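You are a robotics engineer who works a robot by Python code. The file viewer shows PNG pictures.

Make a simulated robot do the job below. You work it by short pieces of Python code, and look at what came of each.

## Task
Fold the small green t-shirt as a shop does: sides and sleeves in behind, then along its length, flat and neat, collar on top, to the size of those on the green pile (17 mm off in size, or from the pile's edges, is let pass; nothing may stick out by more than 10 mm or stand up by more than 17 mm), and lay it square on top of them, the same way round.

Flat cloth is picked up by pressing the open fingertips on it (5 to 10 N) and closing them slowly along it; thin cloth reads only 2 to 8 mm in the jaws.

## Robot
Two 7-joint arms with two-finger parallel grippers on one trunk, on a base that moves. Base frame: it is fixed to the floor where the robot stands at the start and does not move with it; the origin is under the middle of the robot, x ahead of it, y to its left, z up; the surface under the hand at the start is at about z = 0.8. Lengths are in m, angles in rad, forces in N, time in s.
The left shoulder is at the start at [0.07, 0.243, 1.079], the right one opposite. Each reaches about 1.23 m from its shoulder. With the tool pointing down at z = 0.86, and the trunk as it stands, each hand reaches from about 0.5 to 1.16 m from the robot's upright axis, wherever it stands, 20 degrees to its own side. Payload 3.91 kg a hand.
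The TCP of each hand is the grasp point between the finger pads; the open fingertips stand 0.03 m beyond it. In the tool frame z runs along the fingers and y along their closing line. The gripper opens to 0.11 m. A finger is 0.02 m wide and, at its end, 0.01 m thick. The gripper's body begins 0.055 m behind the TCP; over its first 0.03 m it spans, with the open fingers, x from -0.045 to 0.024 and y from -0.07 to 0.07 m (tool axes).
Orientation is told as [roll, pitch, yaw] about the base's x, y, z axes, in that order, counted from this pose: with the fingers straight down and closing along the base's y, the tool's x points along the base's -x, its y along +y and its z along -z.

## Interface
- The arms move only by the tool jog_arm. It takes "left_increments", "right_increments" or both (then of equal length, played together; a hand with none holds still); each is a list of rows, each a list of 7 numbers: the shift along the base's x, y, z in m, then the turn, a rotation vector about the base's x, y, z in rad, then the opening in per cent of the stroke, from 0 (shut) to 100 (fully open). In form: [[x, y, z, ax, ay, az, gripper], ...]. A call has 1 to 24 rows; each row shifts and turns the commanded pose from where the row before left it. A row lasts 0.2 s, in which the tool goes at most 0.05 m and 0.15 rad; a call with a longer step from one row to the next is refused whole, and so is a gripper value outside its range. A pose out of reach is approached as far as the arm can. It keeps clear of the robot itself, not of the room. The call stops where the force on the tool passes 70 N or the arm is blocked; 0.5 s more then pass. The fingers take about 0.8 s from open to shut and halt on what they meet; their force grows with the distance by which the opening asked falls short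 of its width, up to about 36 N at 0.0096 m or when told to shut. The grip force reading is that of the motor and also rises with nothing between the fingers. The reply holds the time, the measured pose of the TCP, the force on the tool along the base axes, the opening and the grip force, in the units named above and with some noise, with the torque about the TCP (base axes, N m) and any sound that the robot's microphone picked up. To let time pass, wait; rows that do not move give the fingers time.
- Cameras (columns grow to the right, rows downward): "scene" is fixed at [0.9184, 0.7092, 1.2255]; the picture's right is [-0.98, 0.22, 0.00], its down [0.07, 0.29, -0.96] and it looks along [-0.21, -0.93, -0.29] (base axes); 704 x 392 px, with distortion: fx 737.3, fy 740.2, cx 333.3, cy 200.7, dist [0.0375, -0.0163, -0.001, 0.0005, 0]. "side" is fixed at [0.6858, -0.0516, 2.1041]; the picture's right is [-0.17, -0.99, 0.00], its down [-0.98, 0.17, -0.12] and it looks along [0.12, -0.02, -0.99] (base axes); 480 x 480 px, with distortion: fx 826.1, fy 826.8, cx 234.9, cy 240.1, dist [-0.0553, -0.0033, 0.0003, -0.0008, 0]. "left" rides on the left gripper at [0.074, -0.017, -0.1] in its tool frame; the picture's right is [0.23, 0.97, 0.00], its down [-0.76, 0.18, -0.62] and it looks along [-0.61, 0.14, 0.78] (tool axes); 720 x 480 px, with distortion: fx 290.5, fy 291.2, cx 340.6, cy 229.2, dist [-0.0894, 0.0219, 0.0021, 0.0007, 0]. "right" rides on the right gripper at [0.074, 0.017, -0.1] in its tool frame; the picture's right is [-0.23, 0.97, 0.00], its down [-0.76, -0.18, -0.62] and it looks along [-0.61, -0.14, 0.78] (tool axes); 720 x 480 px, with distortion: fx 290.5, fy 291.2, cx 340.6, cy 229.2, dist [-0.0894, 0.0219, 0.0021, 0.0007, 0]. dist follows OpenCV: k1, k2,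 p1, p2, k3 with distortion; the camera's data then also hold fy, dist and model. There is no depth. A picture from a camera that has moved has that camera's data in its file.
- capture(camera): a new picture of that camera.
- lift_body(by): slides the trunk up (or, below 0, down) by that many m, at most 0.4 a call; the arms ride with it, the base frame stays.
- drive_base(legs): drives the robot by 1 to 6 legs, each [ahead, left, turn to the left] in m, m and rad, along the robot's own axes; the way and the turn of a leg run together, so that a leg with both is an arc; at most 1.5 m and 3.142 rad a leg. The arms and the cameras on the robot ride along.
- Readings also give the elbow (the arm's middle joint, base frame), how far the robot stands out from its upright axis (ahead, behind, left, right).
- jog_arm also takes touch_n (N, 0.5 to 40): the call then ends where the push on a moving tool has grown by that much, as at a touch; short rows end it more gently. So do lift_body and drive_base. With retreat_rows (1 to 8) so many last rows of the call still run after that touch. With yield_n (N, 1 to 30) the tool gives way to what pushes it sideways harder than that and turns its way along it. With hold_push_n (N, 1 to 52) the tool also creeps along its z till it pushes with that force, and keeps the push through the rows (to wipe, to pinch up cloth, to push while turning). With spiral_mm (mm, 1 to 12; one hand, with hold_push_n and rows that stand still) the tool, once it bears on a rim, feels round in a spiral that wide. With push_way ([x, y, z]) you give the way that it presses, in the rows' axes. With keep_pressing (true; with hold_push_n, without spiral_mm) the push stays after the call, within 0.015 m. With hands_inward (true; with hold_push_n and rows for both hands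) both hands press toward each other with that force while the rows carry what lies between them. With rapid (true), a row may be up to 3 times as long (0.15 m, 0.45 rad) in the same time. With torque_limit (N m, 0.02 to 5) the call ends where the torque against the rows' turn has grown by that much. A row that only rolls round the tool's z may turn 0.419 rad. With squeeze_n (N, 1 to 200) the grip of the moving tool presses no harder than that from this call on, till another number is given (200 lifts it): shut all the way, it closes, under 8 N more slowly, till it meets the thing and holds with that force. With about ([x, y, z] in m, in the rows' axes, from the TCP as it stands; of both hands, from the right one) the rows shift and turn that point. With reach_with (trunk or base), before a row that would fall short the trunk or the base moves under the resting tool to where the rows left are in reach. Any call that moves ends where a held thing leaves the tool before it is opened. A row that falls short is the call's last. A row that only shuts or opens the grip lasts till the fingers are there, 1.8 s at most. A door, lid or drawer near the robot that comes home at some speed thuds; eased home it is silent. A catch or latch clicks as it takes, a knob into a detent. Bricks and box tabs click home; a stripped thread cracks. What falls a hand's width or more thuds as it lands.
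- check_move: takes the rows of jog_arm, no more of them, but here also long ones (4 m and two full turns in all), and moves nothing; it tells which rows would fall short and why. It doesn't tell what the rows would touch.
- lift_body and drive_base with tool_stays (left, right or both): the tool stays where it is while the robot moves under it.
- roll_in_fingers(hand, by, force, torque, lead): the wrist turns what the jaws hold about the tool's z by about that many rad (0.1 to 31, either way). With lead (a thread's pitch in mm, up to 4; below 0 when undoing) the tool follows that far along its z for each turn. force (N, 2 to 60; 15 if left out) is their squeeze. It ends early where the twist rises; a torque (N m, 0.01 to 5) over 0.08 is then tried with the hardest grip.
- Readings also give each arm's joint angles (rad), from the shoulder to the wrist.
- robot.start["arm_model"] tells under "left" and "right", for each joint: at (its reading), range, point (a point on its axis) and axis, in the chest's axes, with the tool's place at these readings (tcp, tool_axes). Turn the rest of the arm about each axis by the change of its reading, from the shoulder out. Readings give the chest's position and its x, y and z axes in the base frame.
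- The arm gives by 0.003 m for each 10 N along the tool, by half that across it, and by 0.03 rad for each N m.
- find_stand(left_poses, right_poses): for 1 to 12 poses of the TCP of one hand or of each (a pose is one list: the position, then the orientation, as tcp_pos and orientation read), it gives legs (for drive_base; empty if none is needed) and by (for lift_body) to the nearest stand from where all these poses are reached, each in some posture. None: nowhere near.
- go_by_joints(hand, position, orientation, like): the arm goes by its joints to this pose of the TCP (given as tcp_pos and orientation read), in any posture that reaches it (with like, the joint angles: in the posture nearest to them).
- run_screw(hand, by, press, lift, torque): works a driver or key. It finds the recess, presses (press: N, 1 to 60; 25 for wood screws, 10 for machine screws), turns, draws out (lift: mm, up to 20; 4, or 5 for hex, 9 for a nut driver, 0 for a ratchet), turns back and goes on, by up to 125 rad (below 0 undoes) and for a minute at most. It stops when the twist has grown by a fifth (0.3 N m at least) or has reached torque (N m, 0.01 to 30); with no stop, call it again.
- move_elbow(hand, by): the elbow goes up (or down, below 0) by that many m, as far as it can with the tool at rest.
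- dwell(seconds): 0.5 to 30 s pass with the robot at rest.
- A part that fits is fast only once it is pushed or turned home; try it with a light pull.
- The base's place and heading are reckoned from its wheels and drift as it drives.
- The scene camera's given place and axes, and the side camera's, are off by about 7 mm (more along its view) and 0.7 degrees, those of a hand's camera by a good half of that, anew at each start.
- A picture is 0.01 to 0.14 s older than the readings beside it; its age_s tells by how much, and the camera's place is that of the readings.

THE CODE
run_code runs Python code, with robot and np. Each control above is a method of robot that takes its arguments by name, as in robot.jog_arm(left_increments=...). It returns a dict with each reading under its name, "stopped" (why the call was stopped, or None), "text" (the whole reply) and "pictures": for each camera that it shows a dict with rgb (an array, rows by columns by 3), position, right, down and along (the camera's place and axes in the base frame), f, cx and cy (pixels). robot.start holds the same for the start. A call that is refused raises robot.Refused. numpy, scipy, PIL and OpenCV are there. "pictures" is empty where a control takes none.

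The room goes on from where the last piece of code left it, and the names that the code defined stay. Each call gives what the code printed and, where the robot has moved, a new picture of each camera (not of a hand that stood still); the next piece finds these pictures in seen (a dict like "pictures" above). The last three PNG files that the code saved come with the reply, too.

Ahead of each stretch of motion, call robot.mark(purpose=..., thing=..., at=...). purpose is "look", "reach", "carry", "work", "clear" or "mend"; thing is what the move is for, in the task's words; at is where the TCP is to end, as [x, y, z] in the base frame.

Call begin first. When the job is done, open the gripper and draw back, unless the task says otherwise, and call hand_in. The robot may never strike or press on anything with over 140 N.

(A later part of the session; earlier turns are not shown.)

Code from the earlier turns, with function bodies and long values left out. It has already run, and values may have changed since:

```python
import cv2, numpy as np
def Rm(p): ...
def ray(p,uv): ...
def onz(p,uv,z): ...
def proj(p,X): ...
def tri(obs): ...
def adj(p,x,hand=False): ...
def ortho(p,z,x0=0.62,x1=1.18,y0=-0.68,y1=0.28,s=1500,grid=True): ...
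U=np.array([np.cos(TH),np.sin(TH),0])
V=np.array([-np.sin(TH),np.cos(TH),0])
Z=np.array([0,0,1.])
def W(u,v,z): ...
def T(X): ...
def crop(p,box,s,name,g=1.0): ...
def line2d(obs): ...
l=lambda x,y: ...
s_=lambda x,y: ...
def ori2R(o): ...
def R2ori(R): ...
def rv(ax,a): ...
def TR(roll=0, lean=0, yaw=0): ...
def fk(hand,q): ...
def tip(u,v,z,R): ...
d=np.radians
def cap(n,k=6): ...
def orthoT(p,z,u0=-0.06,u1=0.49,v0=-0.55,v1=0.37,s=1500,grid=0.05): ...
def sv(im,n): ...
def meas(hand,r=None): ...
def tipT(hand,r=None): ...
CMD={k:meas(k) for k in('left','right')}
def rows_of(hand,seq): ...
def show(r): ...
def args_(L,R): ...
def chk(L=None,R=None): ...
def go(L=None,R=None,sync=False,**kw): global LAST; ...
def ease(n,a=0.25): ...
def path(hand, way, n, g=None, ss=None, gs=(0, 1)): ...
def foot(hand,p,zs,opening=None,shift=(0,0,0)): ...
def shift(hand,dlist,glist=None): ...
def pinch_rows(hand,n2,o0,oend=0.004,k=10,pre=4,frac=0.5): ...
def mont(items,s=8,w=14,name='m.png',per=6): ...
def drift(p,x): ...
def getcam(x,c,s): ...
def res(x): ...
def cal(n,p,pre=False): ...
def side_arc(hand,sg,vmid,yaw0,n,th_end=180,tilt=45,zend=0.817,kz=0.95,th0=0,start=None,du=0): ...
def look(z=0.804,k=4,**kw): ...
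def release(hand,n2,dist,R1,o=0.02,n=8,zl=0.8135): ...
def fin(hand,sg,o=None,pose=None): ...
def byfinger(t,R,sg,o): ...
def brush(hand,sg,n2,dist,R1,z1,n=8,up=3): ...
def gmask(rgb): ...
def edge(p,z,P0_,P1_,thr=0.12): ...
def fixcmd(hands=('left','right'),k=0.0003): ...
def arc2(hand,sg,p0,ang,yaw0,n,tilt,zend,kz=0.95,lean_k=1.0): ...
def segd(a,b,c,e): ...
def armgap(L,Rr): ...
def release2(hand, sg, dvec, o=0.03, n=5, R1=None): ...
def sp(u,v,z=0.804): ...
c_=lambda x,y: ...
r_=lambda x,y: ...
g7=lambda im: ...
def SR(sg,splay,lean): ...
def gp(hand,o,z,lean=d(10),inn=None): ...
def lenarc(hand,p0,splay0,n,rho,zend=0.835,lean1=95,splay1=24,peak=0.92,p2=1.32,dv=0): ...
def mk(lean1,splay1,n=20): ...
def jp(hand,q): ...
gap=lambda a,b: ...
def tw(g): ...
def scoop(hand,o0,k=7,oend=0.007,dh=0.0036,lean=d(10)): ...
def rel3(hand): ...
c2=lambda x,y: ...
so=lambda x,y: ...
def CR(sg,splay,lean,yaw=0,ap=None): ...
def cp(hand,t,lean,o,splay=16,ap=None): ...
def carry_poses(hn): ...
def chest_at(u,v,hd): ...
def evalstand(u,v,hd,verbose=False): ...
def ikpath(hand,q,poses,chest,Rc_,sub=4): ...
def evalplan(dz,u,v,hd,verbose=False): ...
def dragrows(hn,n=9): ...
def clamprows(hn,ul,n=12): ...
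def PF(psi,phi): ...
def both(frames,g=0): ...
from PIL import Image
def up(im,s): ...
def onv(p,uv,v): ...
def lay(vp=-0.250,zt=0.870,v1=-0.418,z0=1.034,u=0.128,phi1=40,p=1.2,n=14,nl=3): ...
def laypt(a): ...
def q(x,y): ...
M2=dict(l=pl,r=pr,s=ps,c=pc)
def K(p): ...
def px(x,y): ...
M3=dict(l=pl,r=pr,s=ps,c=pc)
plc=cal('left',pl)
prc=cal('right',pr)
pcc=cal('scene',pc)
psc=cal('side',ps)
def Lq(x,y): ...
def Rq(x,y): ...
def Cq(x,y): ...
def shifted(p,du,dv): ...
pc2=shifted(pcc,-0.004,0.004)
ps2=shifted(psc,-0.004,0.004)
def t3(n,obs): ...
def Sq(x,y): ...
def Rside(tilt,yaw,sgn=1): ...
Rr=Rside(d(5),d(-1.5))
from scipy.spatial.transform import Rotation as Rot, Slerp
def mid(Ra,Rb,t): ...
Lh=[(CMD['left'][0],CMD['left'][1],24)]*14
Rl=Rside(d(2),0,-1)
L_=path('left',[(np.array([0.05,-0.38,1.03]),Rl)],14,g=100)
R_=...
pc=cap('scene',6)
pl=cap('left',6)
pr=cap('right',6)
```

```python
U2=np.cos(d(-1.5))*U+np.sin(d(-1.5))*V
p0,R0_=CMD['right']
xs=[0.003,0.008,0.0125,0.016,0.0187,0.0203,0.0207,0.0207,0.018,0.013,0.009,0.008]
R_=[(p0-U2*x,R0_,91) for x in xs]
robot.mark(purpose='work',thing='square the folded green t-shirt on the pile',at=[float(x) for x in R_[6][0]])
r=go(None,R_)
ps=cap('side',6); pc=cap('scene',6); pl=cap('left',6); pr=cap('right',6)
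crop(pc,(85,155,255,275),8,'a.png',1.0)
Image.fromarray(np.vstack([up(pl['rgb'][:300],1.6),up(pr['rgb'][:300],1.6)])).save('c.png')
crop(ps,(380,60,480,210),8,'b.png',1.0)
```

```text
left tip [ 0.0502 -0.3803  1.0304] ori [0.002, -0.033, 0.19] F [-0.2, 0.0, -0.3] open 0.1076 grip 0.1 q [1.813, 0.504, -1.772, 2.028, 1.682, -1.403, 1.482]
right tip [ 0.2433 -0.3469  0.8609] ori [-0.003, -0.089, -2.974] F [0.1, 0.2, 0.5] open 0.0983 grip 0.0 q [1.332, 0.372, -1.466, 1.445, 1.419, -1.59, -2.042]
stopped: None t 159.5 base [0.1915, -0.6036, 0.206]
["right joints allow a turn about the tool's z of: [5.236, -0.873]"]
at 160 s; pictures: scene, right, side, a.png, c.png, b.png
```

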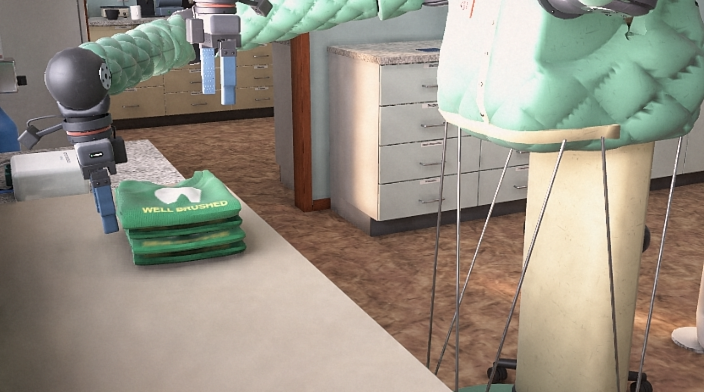

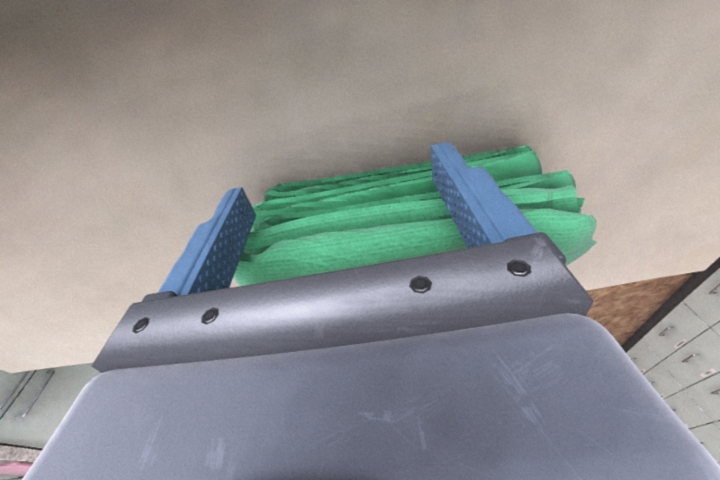

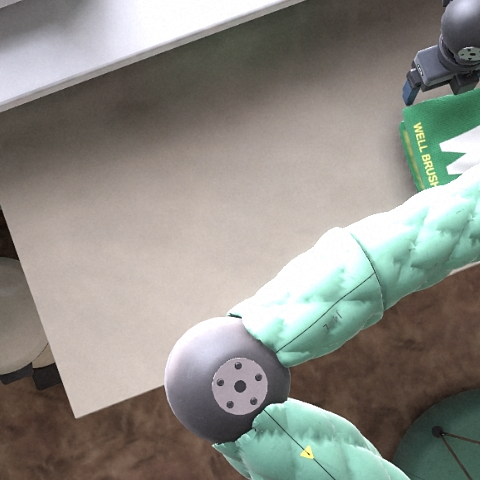

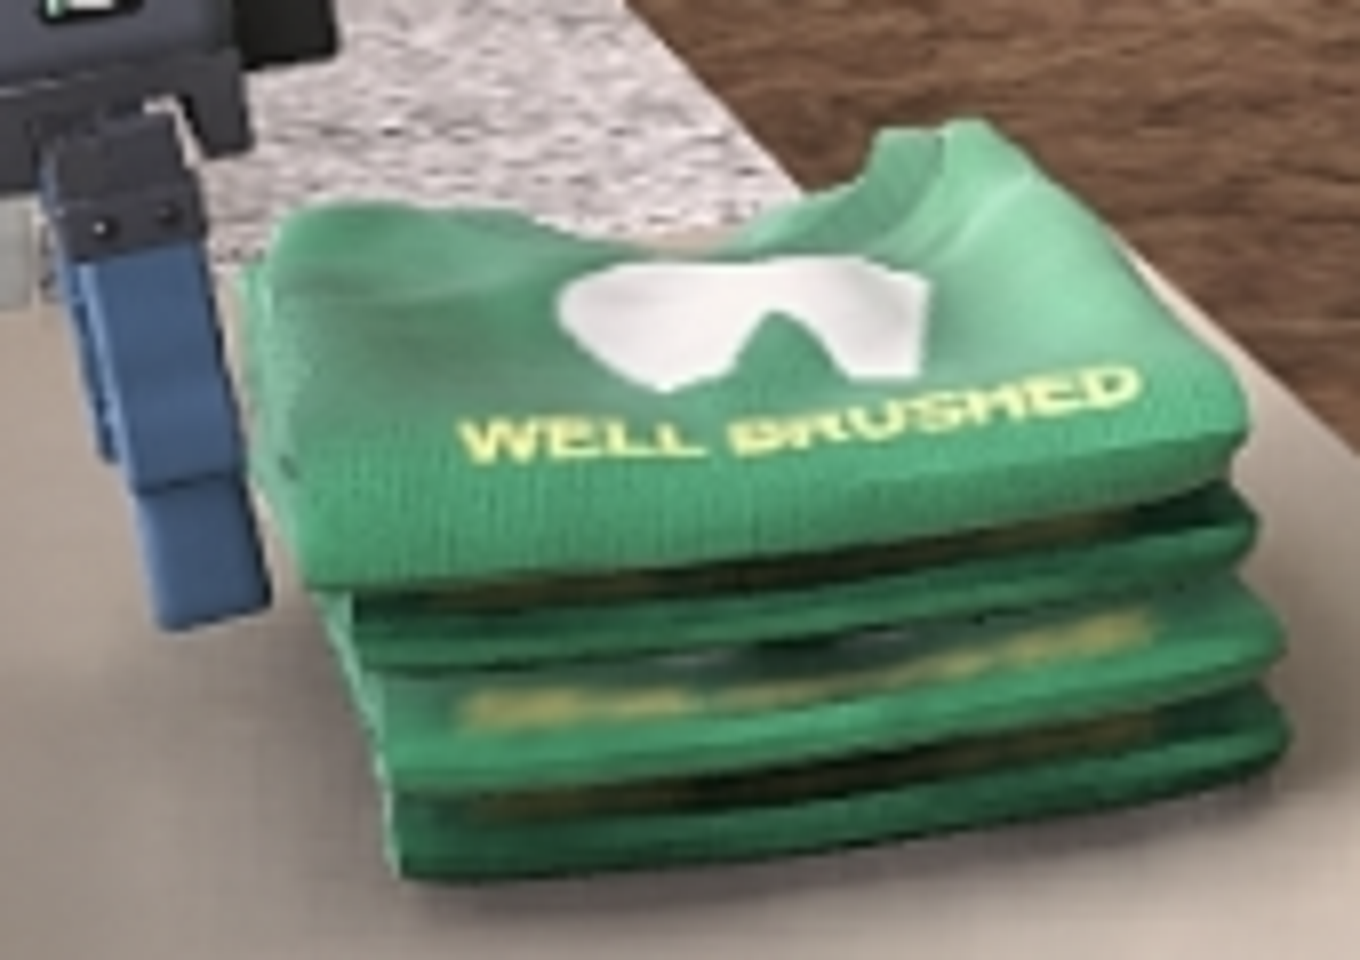

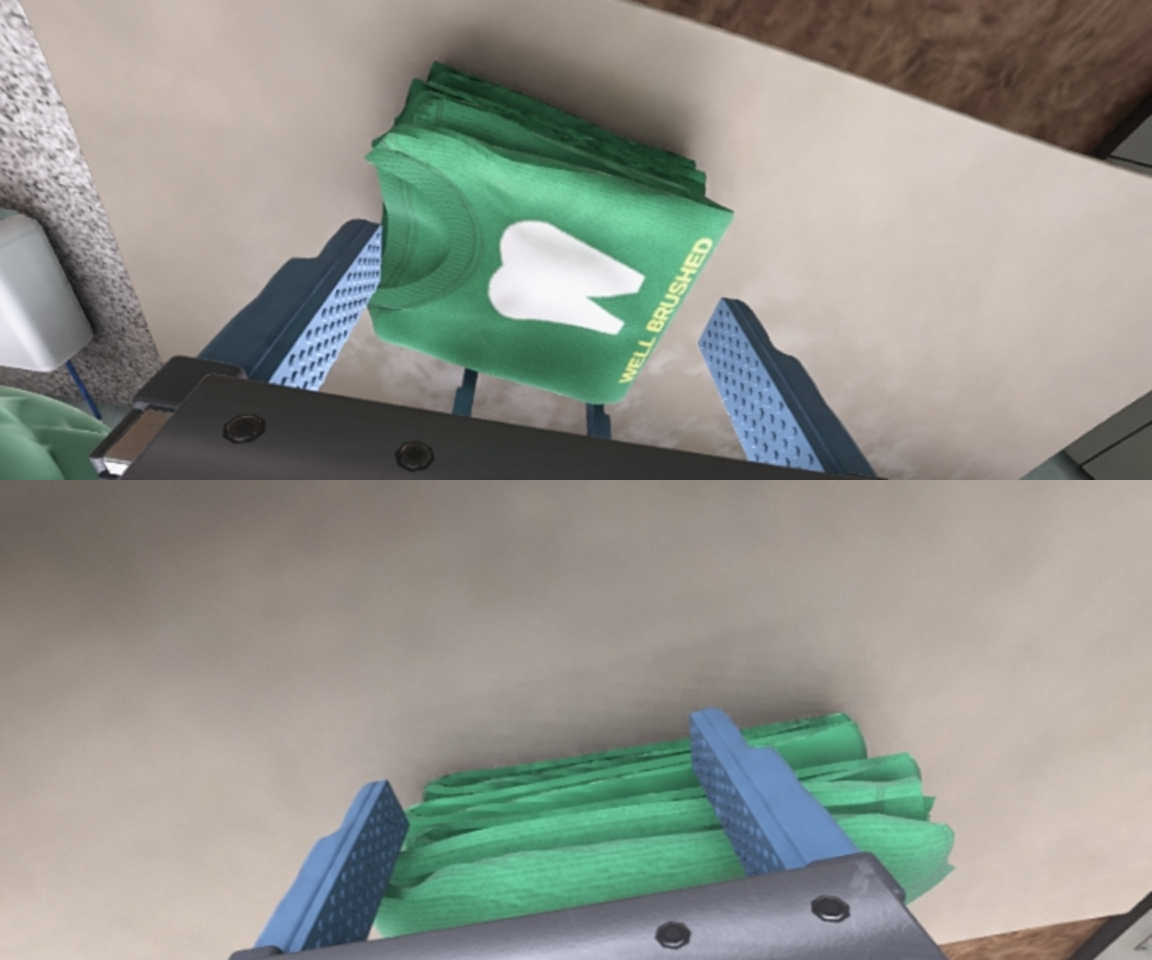

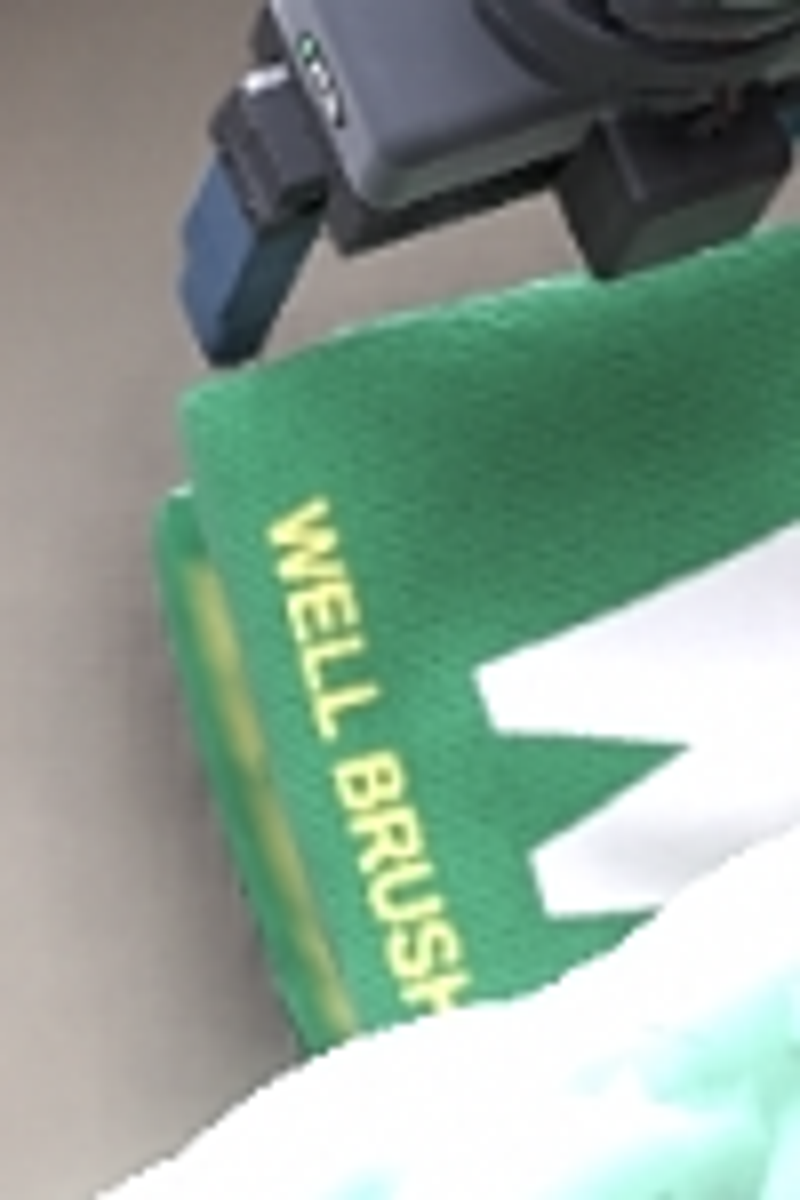

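```python
M4=dict(l=pl,r=pr,s=ps,c=pc)
plc=cal('left',pl); prc=cal('right',pr); pcc=cal('scene',pc); psc=cal('side',ps)
pc2=shifted(pcc,-0.004,0.004); ps2=shifted(psc,-0.004,0.004)
pm,Rm=meas('right')
# finger tip corners for checking the fixed cameras
for sg in (1,-1):
    for sx in (-0.009,0.009):
        X=pm+Rm@np.array([sx,sg*(0.0983/2+0.008),0.03])
        a=np.array(proj(ps2,X)).reshape(2); b=np.array(proj(pc2,X)).reshape(2); c_=np.array(proj(plc,X)).reshape(2)
        print(T(X).round(4),'side8',((a+0.5-[380,60])*8).round(),'scene8',((b+0.5-[85,155])*8).round(),'left1.6',((c_+0.5)*1.6).round())
def S8(x,y): return (380+(x+0.5)/8-0.5,60+(y+0.5)/8-0.5)
for a in [(185,397),(260,365),(350,325),(450,300),(560,280),(720,243),(795,225)]:
    print('side far edge',[T(np.array(onz(ps2,S8(*a),z)).reshape(3)).round(4).tolist() for z in (0.868,0.882)])
def C8(x,y): return (85+(x+0.5)/8-0.5,155+(y+0.5)/8-0.5)
for a,v in [((303,580),-0.283),((290,540),-0.30),((262,480),-0.33),((250,420),-0.37),((245,350),-0.42),((243,275),-0.47),((352,610),-0.29),((362,660),-0.285),((385,780),-0.285),((400,870),-0.285),((322,605),-0.33)]:
    print('scene',onv(pc2,C8(*a),v).round(4))
crop(pr,(220,120,620,300),4,'b.png',1.2)
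crop(pl,(215,25,475,265),5,'a.png',1.0)
```

```text
Traceback (most recent call last):
  File "code83", line 10, in <module>
    a=np.array(proj(ps2,X)).reshape(2); b=np.array(proj(pc2,X)).reshape(2); c_=np.array(proj(plc,X)).reshape(2)
               ~~~~^^^^^^^
  File "code2", line 10, in proj
    X=np.array(X,float).reshape(-1,3); c=(X-p['position'])@Rm(p).T
                                                           ~~^^^
TypeError: 'numpy.ndarray' object is not callable
at 160 s; pictures: none, as the robot has not moved
```

```python
def Rm(p): return np.array([p['right'],p['down'],p['along']],float)
pm_,Rt_=meas('right')
for sg in (1,-1):
    for sx in (-0.009,0.009):
        X_=pm_+Rt_@np.array([sx,sg*(0.0983/2+0.008),0.03])
        a=np.array(proj(ps2,X_)).reshape(2); b=np.array(proj(pc2,X_)).reshape(2); c_=np.array(proj(plc,X_)).reshape(2)
        print(T(X_).round(4),'side8',((a+0.5-[380,60])*8).round(),'scene8',((b+0.5-[85,155])*8).round(),'left1.6',((c_+0.5)*1.6).round())
def S8(x,y): return (380+(x+0.5)/8-0.5,60+(y+0.5)/8-0.5)
for a in [(185,397),(260,365),(350,325),(450,300),(560,280),(720,243),(795,225)]:
    print('side far edge',[T(np.array(onz(ps2,S8(*a),z)).reshape(3)).round(4).tolist() for z in (0.868,0.882)])
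def C8(x,y): return (85+(x+0.5)/8-0.5,155+(y+0.5)/8-0.5)
for a,v in [((303,580),-0.283),((290,540),-0.30),((262,480),-0.33),((250,420),-0.37),((245,350),-0.42),((243,275),-0.47),((352,610),-0.29),((362,660),-0.285),((385,780),-0.285),((400,870),-0.285),((322,605),-0.33)]:
    print('scene',onv(pc2,C8(*a),v).round(4))
crop(pr,(220,120,620,300),4,'b.png',1.2)
crop(pl,(215,25,475,265),5,'a.png',1.0)
```

```text
[ 0.233  -0.4038  0.8615] side8 [761. 162.] scene8 [193. 432.] left1.6 [472. 365.]
[ 0.2509 -0.4042  0.8599] side8 [725.  81.] scene8 [101. 450.] left1.6 [469. 379.]
[ 0.2357 -0.2895  0.8619] side8 [218. 347.] scene8 [263. 606.] left1.6 [602. 391.]
[ 0.2536 -0.2899  0.8603] side8 [183. 264.] scene8 [162. 626.] left1.6 [596. 404.]
side far edge [[0.2274, -0.278, 0.868], [0.2248, -0.2739, 0.882]]
side far edge [[0.2282, -0.2941, 0.868], [0.2256, -0.2898, 0.882]]
side far edge [[0.2295, -0.3135, 0.868], [0.2268, -0.309, 0.882]]
side far edge [[0.2273, -0.3336, 0.868], [0.2247, -0.3289, 0.882]]
side far edge [[0.2235, -0.3553, 0.868], [0.2209, -0.3503, 0.882]]
side far edge [[0.2195, -0.3875, 0.868], [0.2169, -0.3822, 0.882]]
side far edge [[0.2177, -0.4027, 0.868], [0.2152, -0.3972, 0.882]]
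scene [ 0.2289 -0.283   0.8679]
scene [ 0.2285 -0.3     0.8703]
scene [ 0.2291 -0.33    0.8731]
scene [ 0.2257 -0.37    0.873 ]
scene [ 0.2197 -0.42    0.8726]
scene [ 0.2129 -0.47    0.8744]
scene [ 0.2197 -0.29    0.8585]
scene [ 0.2194 -0.285   0.8502]
scene [ 0.2171 -0.285   0.8261]
scene [ 0.2157 -0.285   0.8078]
scene [ 0.2201 -0.33    0.8466]
at 160 s; pictures: b.png, a.png
```

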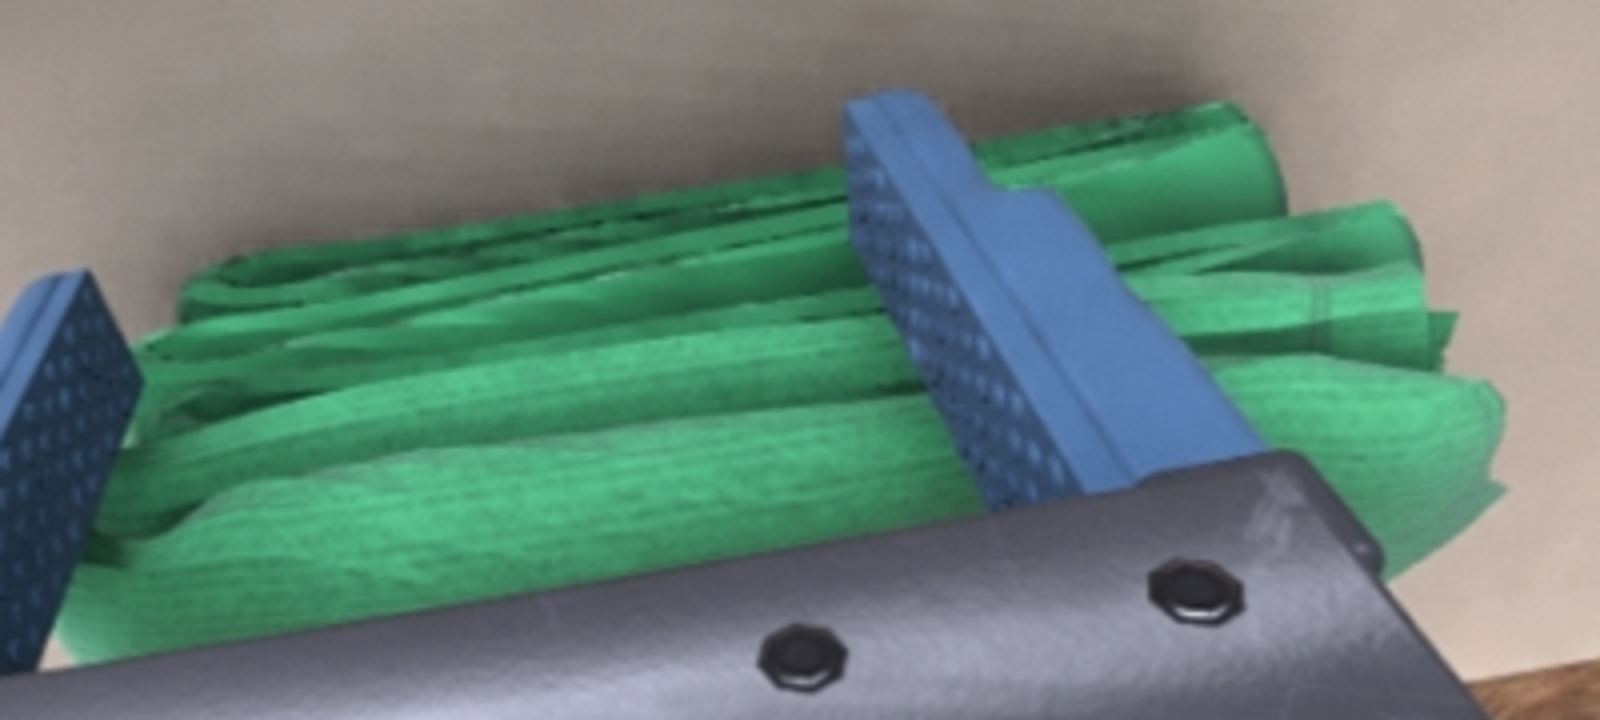

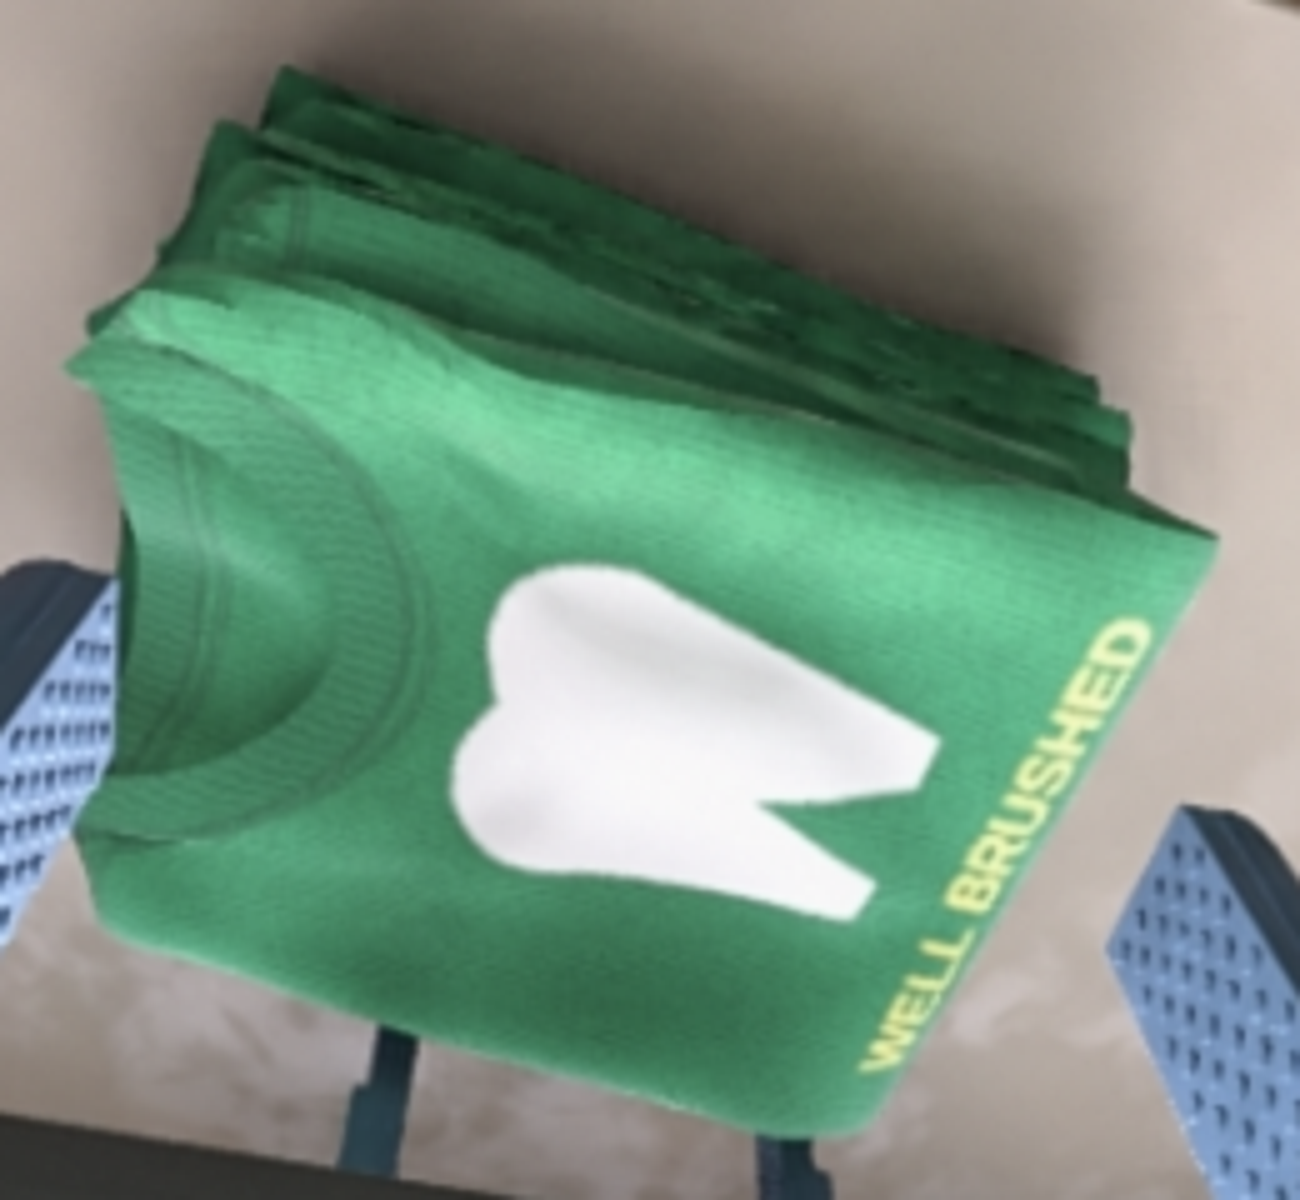

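```python
l3=cal('left',M3['l']); r3=cal('right',M3['r']); l4=cal('left',M4['l']); r4=cal('right',M4['r'])
print(T(l3['position']),T(l4['position']),T(r3['position']),T(r4['position']))
crop(M3['l'],(310,0,430,100),11,'a.png',0.7)
crop(M4['l'],(222,30,342,130),11,'b.png',0.7)
crop(M3['r'],(300,20,400,120),11,'c.png',1.0)
```

```text
[-0.0387 -0.5813  1.0601] [-0.0228 -0.3995  1.158 ] [ 0.2958 -0.5834  1.0614] [ 0.3277 -0.3676  0.9863]
at 160 s; pictures: a.png, b.png, c.png
```

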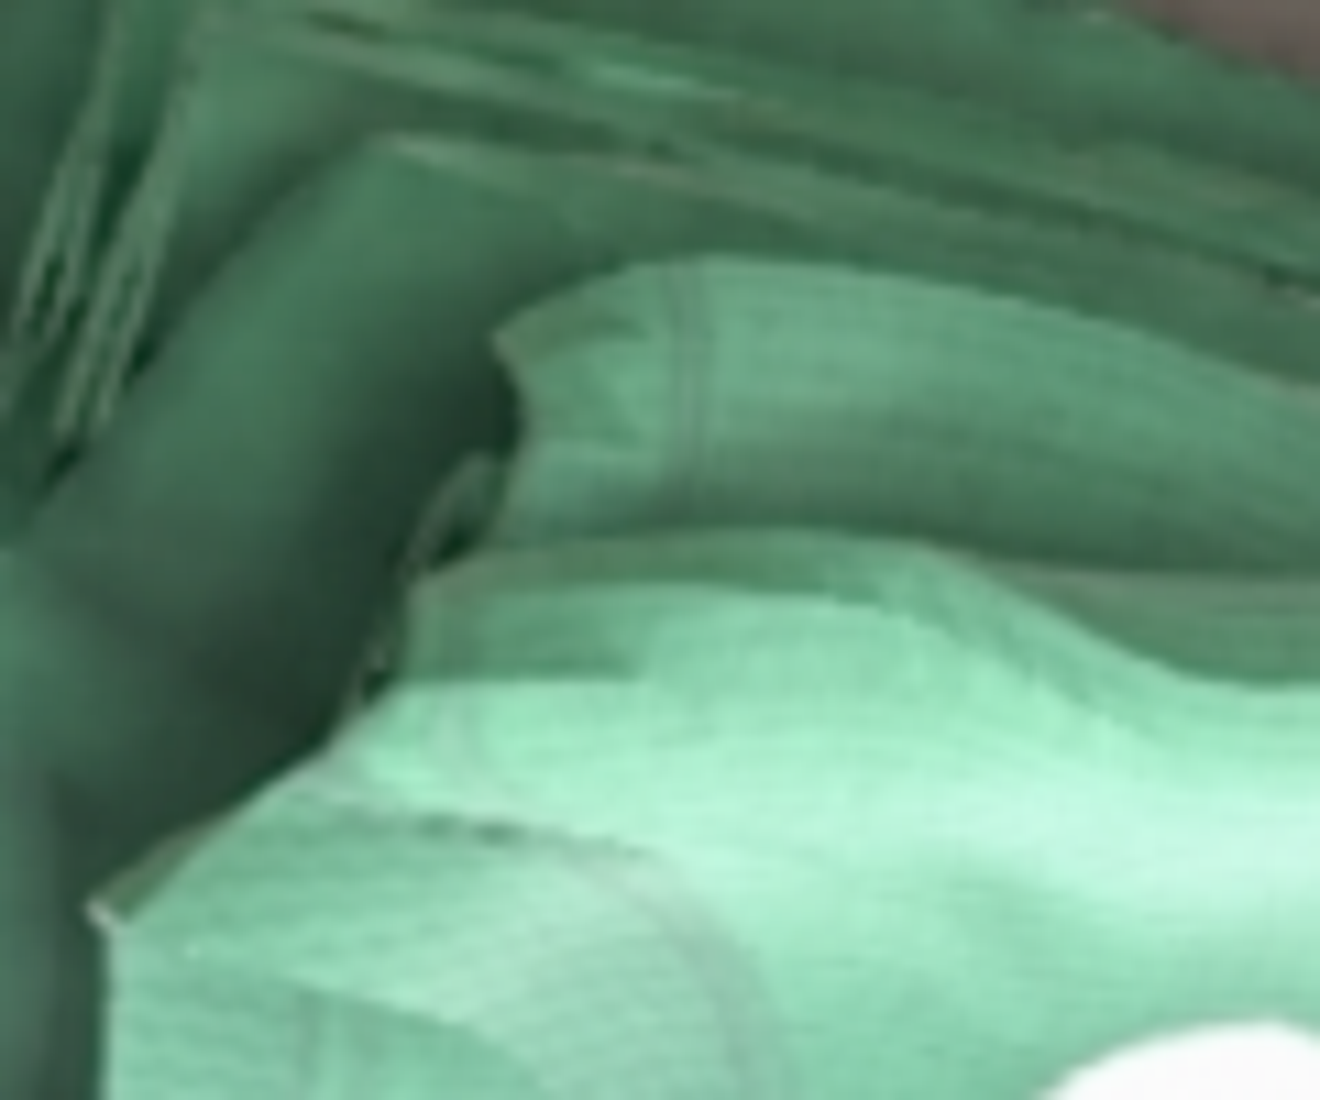

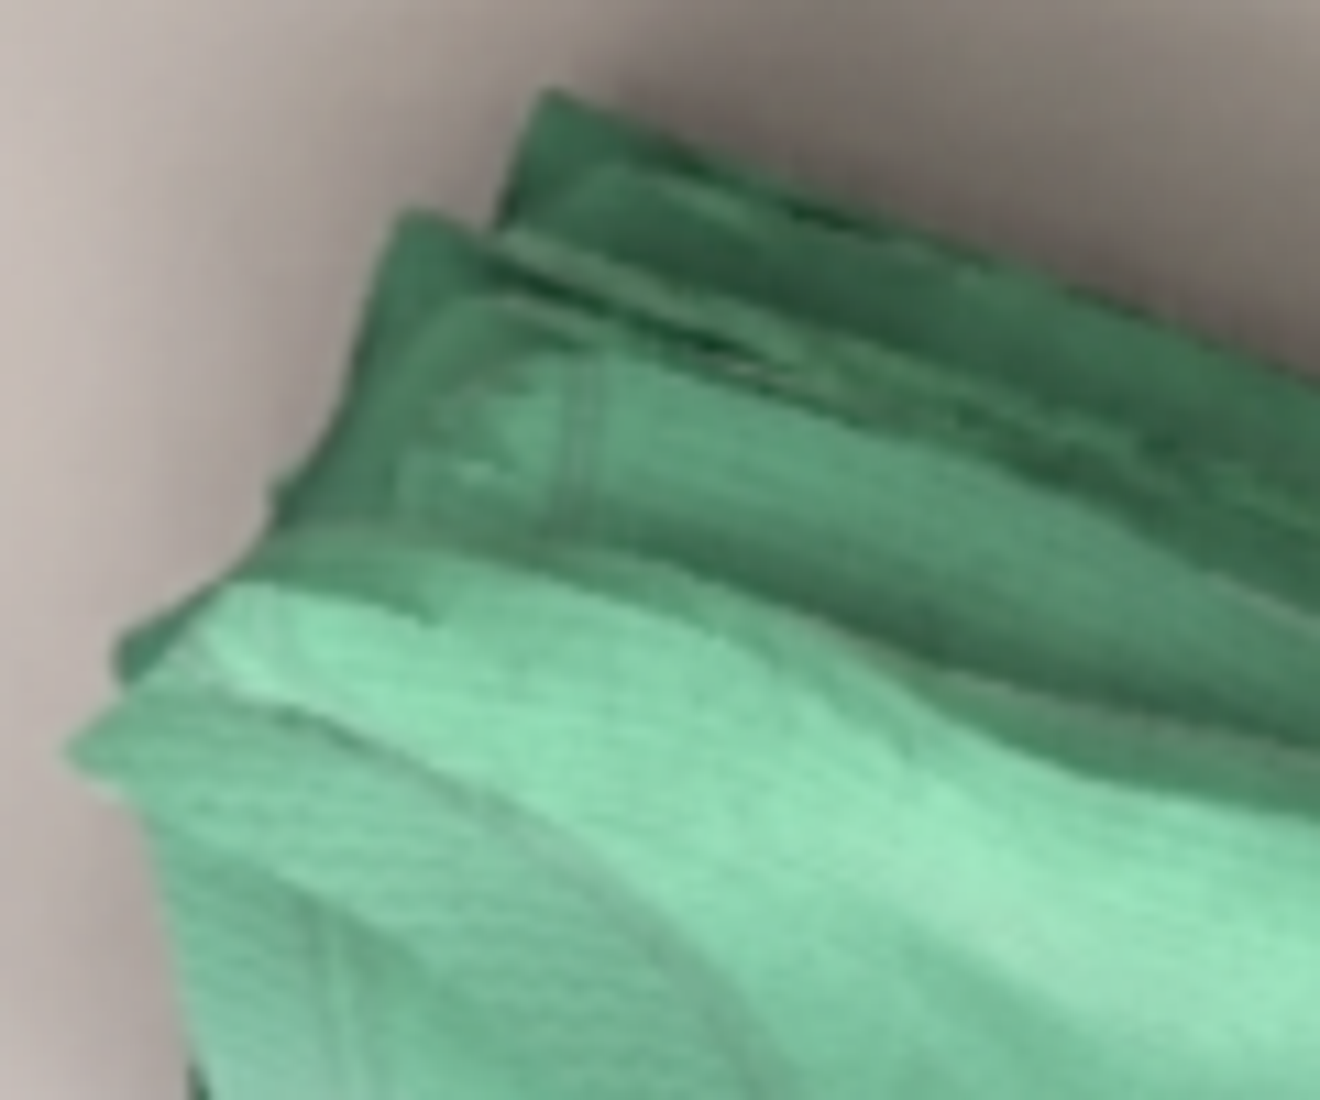

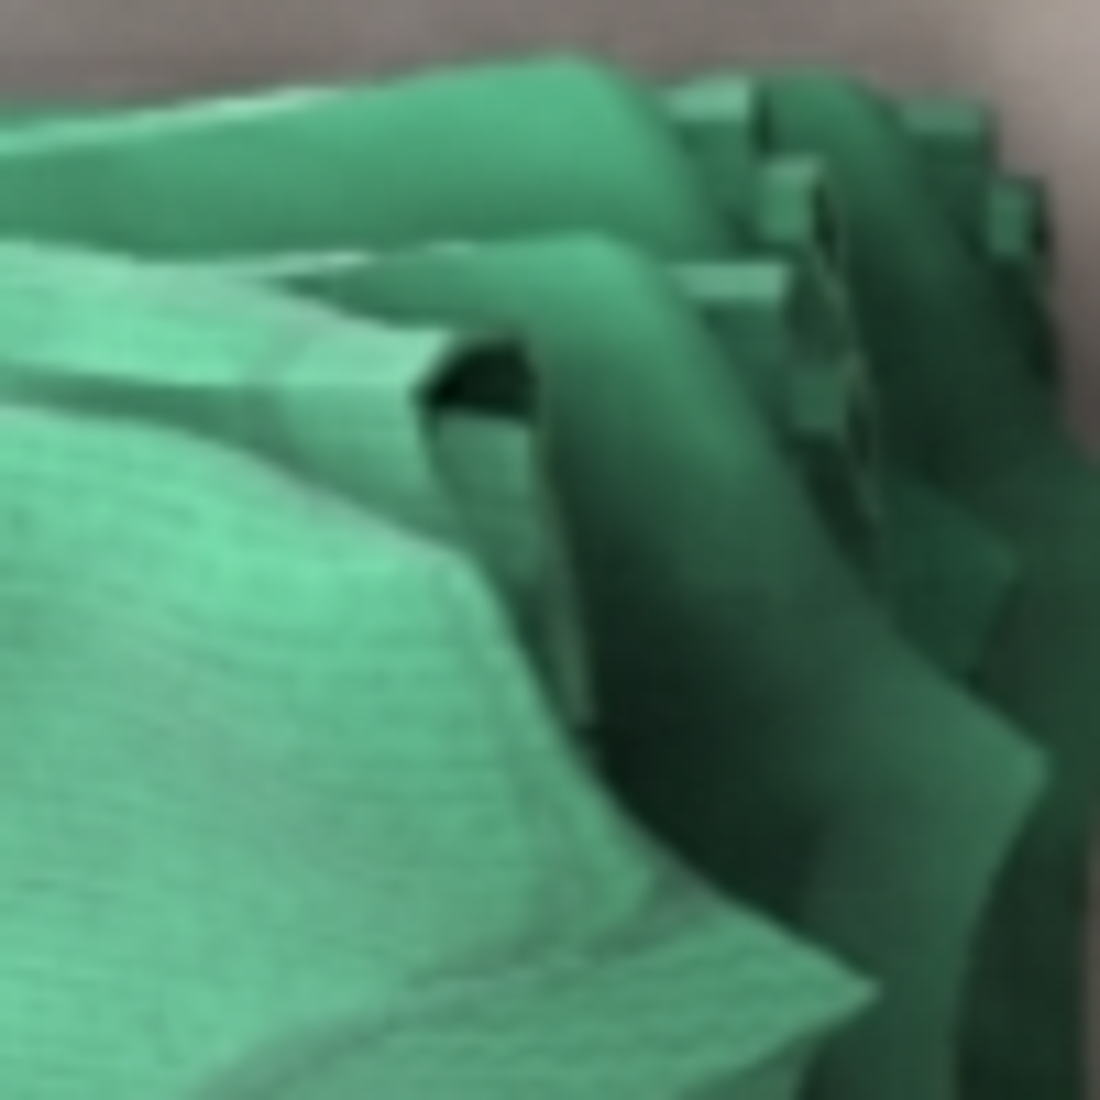

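```python
def A3(x,y): return (310+(x+0.5)/11-0.5,(y+0.5)/11-0.5)
def A4(x,y): return (222+(x+0.5)/11-0.5,30+(y+0.5)/11-0.5)
def B3(x,y): return (300+(x+0.5)/11-0.5,20+(y+0.5)/11-0.5)
def B4(x,y): return (220+(x+0.5)/4-0.5,120+(y+0.5)/4-0.5)
def L4(x,y): return (215+(x+0.5)/5-0.5,25+(y+0.5)/5-0.5)
pts={}
for n,a,b in [('hem seam end',(685,262),(592,345)),('hem corner',(497,340),(440,385)),('hem crease',(610,455),(490,470)),('shoulder corner',(412,595),(272,545)),('shoulder top',(400,690),(232,590)),('crease tip',(645,678),(440,622)),('collar seam',(320,770),(185,660)),('collar tip',(92,908),(65,752)),('hump',(985,575),(910,680)),('pile shoulder',(390,140),(485,298))]:
    pts[n]=t3(n,[(l3,A3(*a)),(l4,A4(*b))])
pts['near fold']=t3('near fold',[(l3,Lq(1290,295)),(l4,L4(1217,538))])
pts['notch']=t3('notch',[(l3,Lq(903,650)),(l4,L4(757,803))])
pts['top notch']=t3('top notch',[(l3,Lq(675,625)),(l4,L4(497,703))])
pts['far hem']=t3('far hem',[(r3,B3(465,335)),(r4,B4(1420,270))])
pts['far hem seam']=t3('far hem seam',[(r3,B3(300,300)),(r4,B4(1320,275))])
pts['far shoulder']=t3('far shoulder',[(r3,B3(468,560)),(r4,B4(1490,385))])
pts['far tip']=t3('far tip',[(r3,B3(878,990)),(r4,B4(1507,490))])
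pts['pile far sh']=t3('pile far sh',[(r3,B3(595,235)),(r4,B4(1395,203))])
t3('pile3 near hem?',[(l4,A4(550,90)),(cal('left',M2['l']),q(331,88))])
print(np.round(pts['far hem']-pts['far shoulder'],4))
```

```text
hem seam end [ 0.0361 -0.4462  0.8731] [[0.2, -0.6], [-0.1, 0.4]]
hem corner [ 0.0417 -0.4582  0.8723] [[0.1, -0.4], [-0.1, 0.2]]
hem crease [ 0.0456 -0.4523  0.8792] [[0.1, -0.3], [-0.1, 0.2]]
shoulder corner [ 0.0528 -0.4679  0.8843] [[-0.2, 0.9], [0.3, -0.7]]
shoulder top [ 0.0562 -0.47    0.8886] [[-0.1, 0.2], [0.1, -0.2]]
crease tip [ 0.0548 -0.4531  0.8903] [[-0.0, 0.1], [0.1, -0.2]]
collar seam [ 0.0624 -0.4737  0.8873] [[-0.2, 0.8], [0.2, -0.6]]
collar tip [ 0.0741 -0.4852  0.8817] [[-0.0, 0.2], [0.1, -0.2]]
hump [ 0.0548 -0.4166  0.8772] [[-0.1, 0.2], [0.1, -0.2]]
pile shoulder [ 0.0374 -0.4584  0.8548] [[-0.1, 0.4], [0.1, -0.3]]
near fold [ 0.0566 -0.2624  0.8806] [[0.2, -0.3], [-0.1, 0.2]]
notch [ 0.1296 -0.337   0.8931] [[-0.1, 0.3], [0.2, -0.3]]
top notch [ 0.1242 -0.3946  0.8829] [[-0.2, 0.6], [0.3, -0.5]]
far hem [ 0.214  -0.4682  0.8693] [[0.4, -1.5], [-0.4, 1.9]]
far hem seam [ 0.2159 -0.4554  0.868 ] [[0.3, -1.0], [-0.2, 1.3]]
far shoulder [ 0.2048 -0.4723  0.8823] [[0.2, -0.5], [-0.1, 0.8]]
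far tip [ 0.1689 -0.4922  0.8733] [[0.3, -0.7], [-0.1, 0.9]]
pile far sh [ 0.2149 -0.4721  0.8564] [[0.5, -1.9], [-0.5, 2.3]]
pile3 near hem? [ 0.0277 -0.4634  0.8063] [[0.0, -0.1], [-0.0, 0.1]]
[ 0.0092  0.0041 -0.013 ]
at 160 s; pictures: none, as the robot has not moved
```

```python
print('lower near edge')
for a in [(305,183),(400,210),(500,243),(600,295),(700,335),(800,375),(1000,440),(1120,490)]:
    print([T(np.array(onz(l4,L4(*a),z)).reshape(3)).round(4).tolist() for z in (0.866,0.873)])
print('upper near edge')
for a in [(200,262),(300,280),(420,320),(600,365),(800,412),(1000,475),(1217,538)]:
    print([T(np.array(onz(l4,L4(*a),z)).reshape(3)).round(4).tolist() for z in (0.877,0.884)])
Rl=Rside(d(5),d(-1),-1); Rr2=Rside(d(5),d(-3.2))
L_=path('left',[(np.array([0.022,-0.42,0.93]),mid(CMD['left'][1],Rl,0.8)),(np.array([0.017,-0.4275,0.863]),Rl)],12,g=32)
R_=path('right',[(np.array([0.241,-0.392,0.863]),Rr2)],12,g=91)
for (p_,R2,g),(p2,R3,g2) in zip(L_,R_): print(T(p_+0.03*R2[:,2]).round(4),round(g),T(p2+0.03*R3[:,2]).round(4))
chk(L_,R_); armgap(L_,R_)
```

```text
lower near edge
[[0.0374, -0.4471, 0.866], [0.0359, -0.4459, 0.873]]
[[0.0382, -0.4295, 0.866], [0.0368, -0.4288, 0.873]]
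[[0.0399, -0.4106, 0.866], [0.0384, -0.4103, 0.873]]
[[0.0447, -0.3906, 0.866], [0.0431, -0.3908, 0.873]]
[[0.0475, -0.3704, 0.866], [0.0458, -0.3711, 0.873]]
[[0.0502, -0.3496, 0.866], [0.0484, -0.3508, 0.873]]
[[0.0527, -0.3071, 0.866], [0.0509, -0.3093, 0.873]]
[[0.0561, -0.2793, 0.866], [0.0542, -0.2822, 0.873]]
upper near edge
[[0.0521, -0.4626, 0.877], [0.0502, -0.461, 0.884]]
[[0.0514, -0.4445, 0.877], [0.0496, -0.4434, 0.884]]
[[0.0537, -0.4222, 0.877], [0.0518, -0.4216, 0.884]]
[[0.0543, -0.3882, 0.877], [0.0524, -0.3885, 0.884]]
[[0.054, -0.3495, 0.877], [0.0521, -0.3507, 0.884]]
[[0.0562, -0.308, 0.877], [0.0543, -0.3103, 0.884]]
[[0.0573, -0.2605, 0.877], [0.0553, -0.264, 0.884]]
[ 0.0481 -0.3827  1.0257] 98 [ 0.2439 -0.3481  0.8611]
[ 0.0444 -0.3879  1.0167] 94 [ 0.2437 -0.3508  0.8612]
[ 0.0392 -0.3953  1.0027] 88 [ 0.2435 -0.355   0.8614]
[ 0.0337 -0.4031  0.986 ] 80 [ 0.2431 -0.3598  0.8616]
[ 0.0291 -0.4098  0.9689] 73 [ 0.2428 -0.3646  0.8618]
[ 0.0253 -0.4152  0.9514] 66 [ 0.2425 -0.3694  0.862 ]
[ 0.0224 -0.4194  0.9335] 59 [ 0.2422 -0.3742  0.8622]
[ 0.0204 -0.4224  0.9152] 51 [ 0.2419 -0.379   0.8624]
[ 0.0186 -0.4251  0.8962] 44 [ 0.2415 -0.3838  0.8626]
[ 0.0175 -0.4267  0.8796] 38 [ 0.2413 -0.388   0.8628]
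[ 0.0171 -0.4273  0.8685] 34 [ 0.2411 -0.3907  0.8629]
[ 0.017  -0.4275  0.863 ] 32 [ 0.241 -0.392  0.863]
left_increments 12 max step 0.0193 0.007
right_increments 12 max step 0.0048 0.003
every row is in reach
left margin [0.5  0.5  0.49 0.48 0.48 0.48 0.48 0.48 0.48 0.49 0.5  0.5 ] [ 1.54  0.41 -1.82  2.02  1.34 -1.35  1.61]
right margin [0.47 0.5  0.52 0.54 0.55 0.56 0.57 0.58 0.58 0.58 0.58 0.59] [ 1.49  0.43 -1.72  1.47  1.6  -1.42 -2.04]
gap [0.164 0.166 0.17  0.174 0.178 0.182 0.187 0.19  0.194 0.198 0.2   0.202]
at 160 s; pictures: scene, side
```

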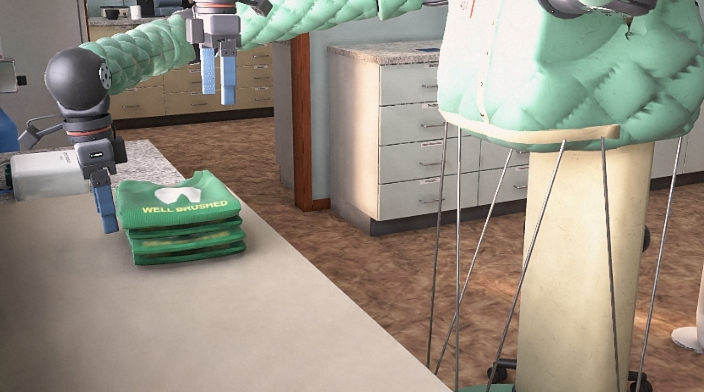

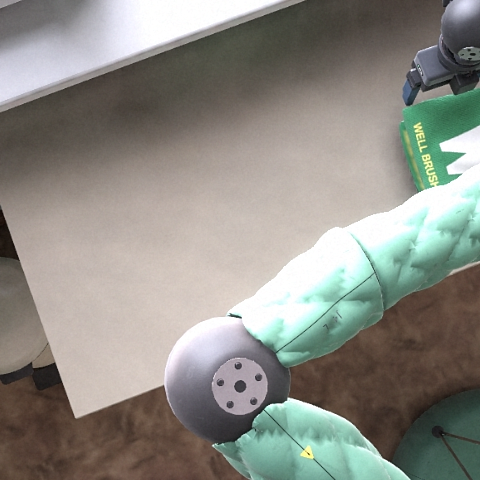

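```python
Rl=Rside(d(15),d(-1),-1); Rr2=Rside(d(5),d(-3.2))
L_=path('left',[(np.array([0.021,-0.42,0.93]),mid(CMD['left'][1],Rl,0.8)),(np.array([0.017,-0.4285,0.864]),Rl)],12,g=25)
R_=path('right',[(np.array([0.241,-0.392,0.863]),Rr2)],12,g=91)
chk(L_,R_); armgap(L_,R_)
robot.mark(purpose='reach',thing='sides of the folded green t-shirt, to tuck in the lower half',at=[float(x) for x in L_[-1][0]])
r=go(L_,R_)
if r['stopped'] is None:
    e_=np.array(ease(10,0.25))
    pL,RL=CMD['left']; pR,RR=CMD['right']
    UL=np.cos(d(-1))*U+np.sin(d(-1))*V; UR=np.cos(d(-3.2))*U+np.sin(d(-3.2))*V
    L_=[(pL+UL*0.0265*x,RL,25) for x in e_]; R_=[(pR-UR*0.017*x,RR,91) for x in e_]
    robot.mark(purpose='work',thing='tuck in the lower half of the folded green t-shirt',at=[float(x) for x in L_[-1][0]])
    r=go(L_,R_,touch_n=6)
ps=cap('side',6); pc=cap('scene',6); pl=cap('left',6); pr=cap('right',6)
crop(pc,(85,145,265,275),7,'a.png',1.0)
Image.fromarray(np.vstack([up(pl['rgb'][:300],1.6),up(pr['rgb'][:300],1.6)])).save('c.png')
```

```text
left_increments 12 max step 0.0199 0.03
right_increments 12 max step 0.0048 0.003
every row is in reach
left margin [0.5  0.49 0.47 0.45 0.44 0.43 0.42 0.41 0.42 0.42 0.42 0.43] [ 1.54  0.41 -1.84  2.09  1.13 -1.38  1.73]
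right margin [0.47 0.5  0.52 0.54 0.55 0.56 0.57 0.58 0.58 0.58 0.58 0.59] [ 1.49  0.43 -1.72  1.47  1.6  -1.42 -2.04]
gap [0.164 0.168 0.173 0.181 0.188 0.196 0.205 0.212 0.22  0.227 0.232 0.234]
left tip [ 0.0165 -0.4282  0.8644] ori [0.003, -0.258, 0.176] F [0.0, 0.0, 0.3] open 0.0267 grip 0.0 q [1.67, 0.37, -1.958, 2.107, 1.189, -1.274, 1.799]
right tip [ 0.2399 -0.3918  0.8628] ori [-0.004, -0.087, -3.004] F [0.1, 0.3, 0.2] open 0.0983 grip 0.1 q [1.335, 0.449, -1.468, 1.499, 1.429, -1.587, -2.032]
stopped: None t 163.2 base [0.1915, -0.6036, 0.206]
["left joints allow a turn about the tool's z of: [5.061, -1.745]", "right joints allow a turn about the tool's z of: [5.236, -0.873]"]
left tip [ 0.0435 -0.4284  0.8644] ori [0.002, -0.258, 0.176] F [-0.9, -0.1, 1.2] open 0.0267 grip 0.0 q [1.665, 0.374, -1.95, 2.054, 1.206, -1.26, 1.742]
right tip [ 0.2231 -0.3914  0.8623] ori [-0.004, -0.087, -3.005] F [0.3, 0.3, 0.5] open 0.0983 grip 0.1 q [1.328, 0.464, -1.466, 1.546, 1.424, -1.588, -2.002]
stopped: None t 165.7 base [0.1915, -0.6036, 0.206]
["left joints allow a turn about the tool's z of: [4.887, -1.745]", "right joints allow a turn about the tool's z of: [5.061, -0.873]"]
at 166 s; pictures: scene, right, left, side, a.png, c.png
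```

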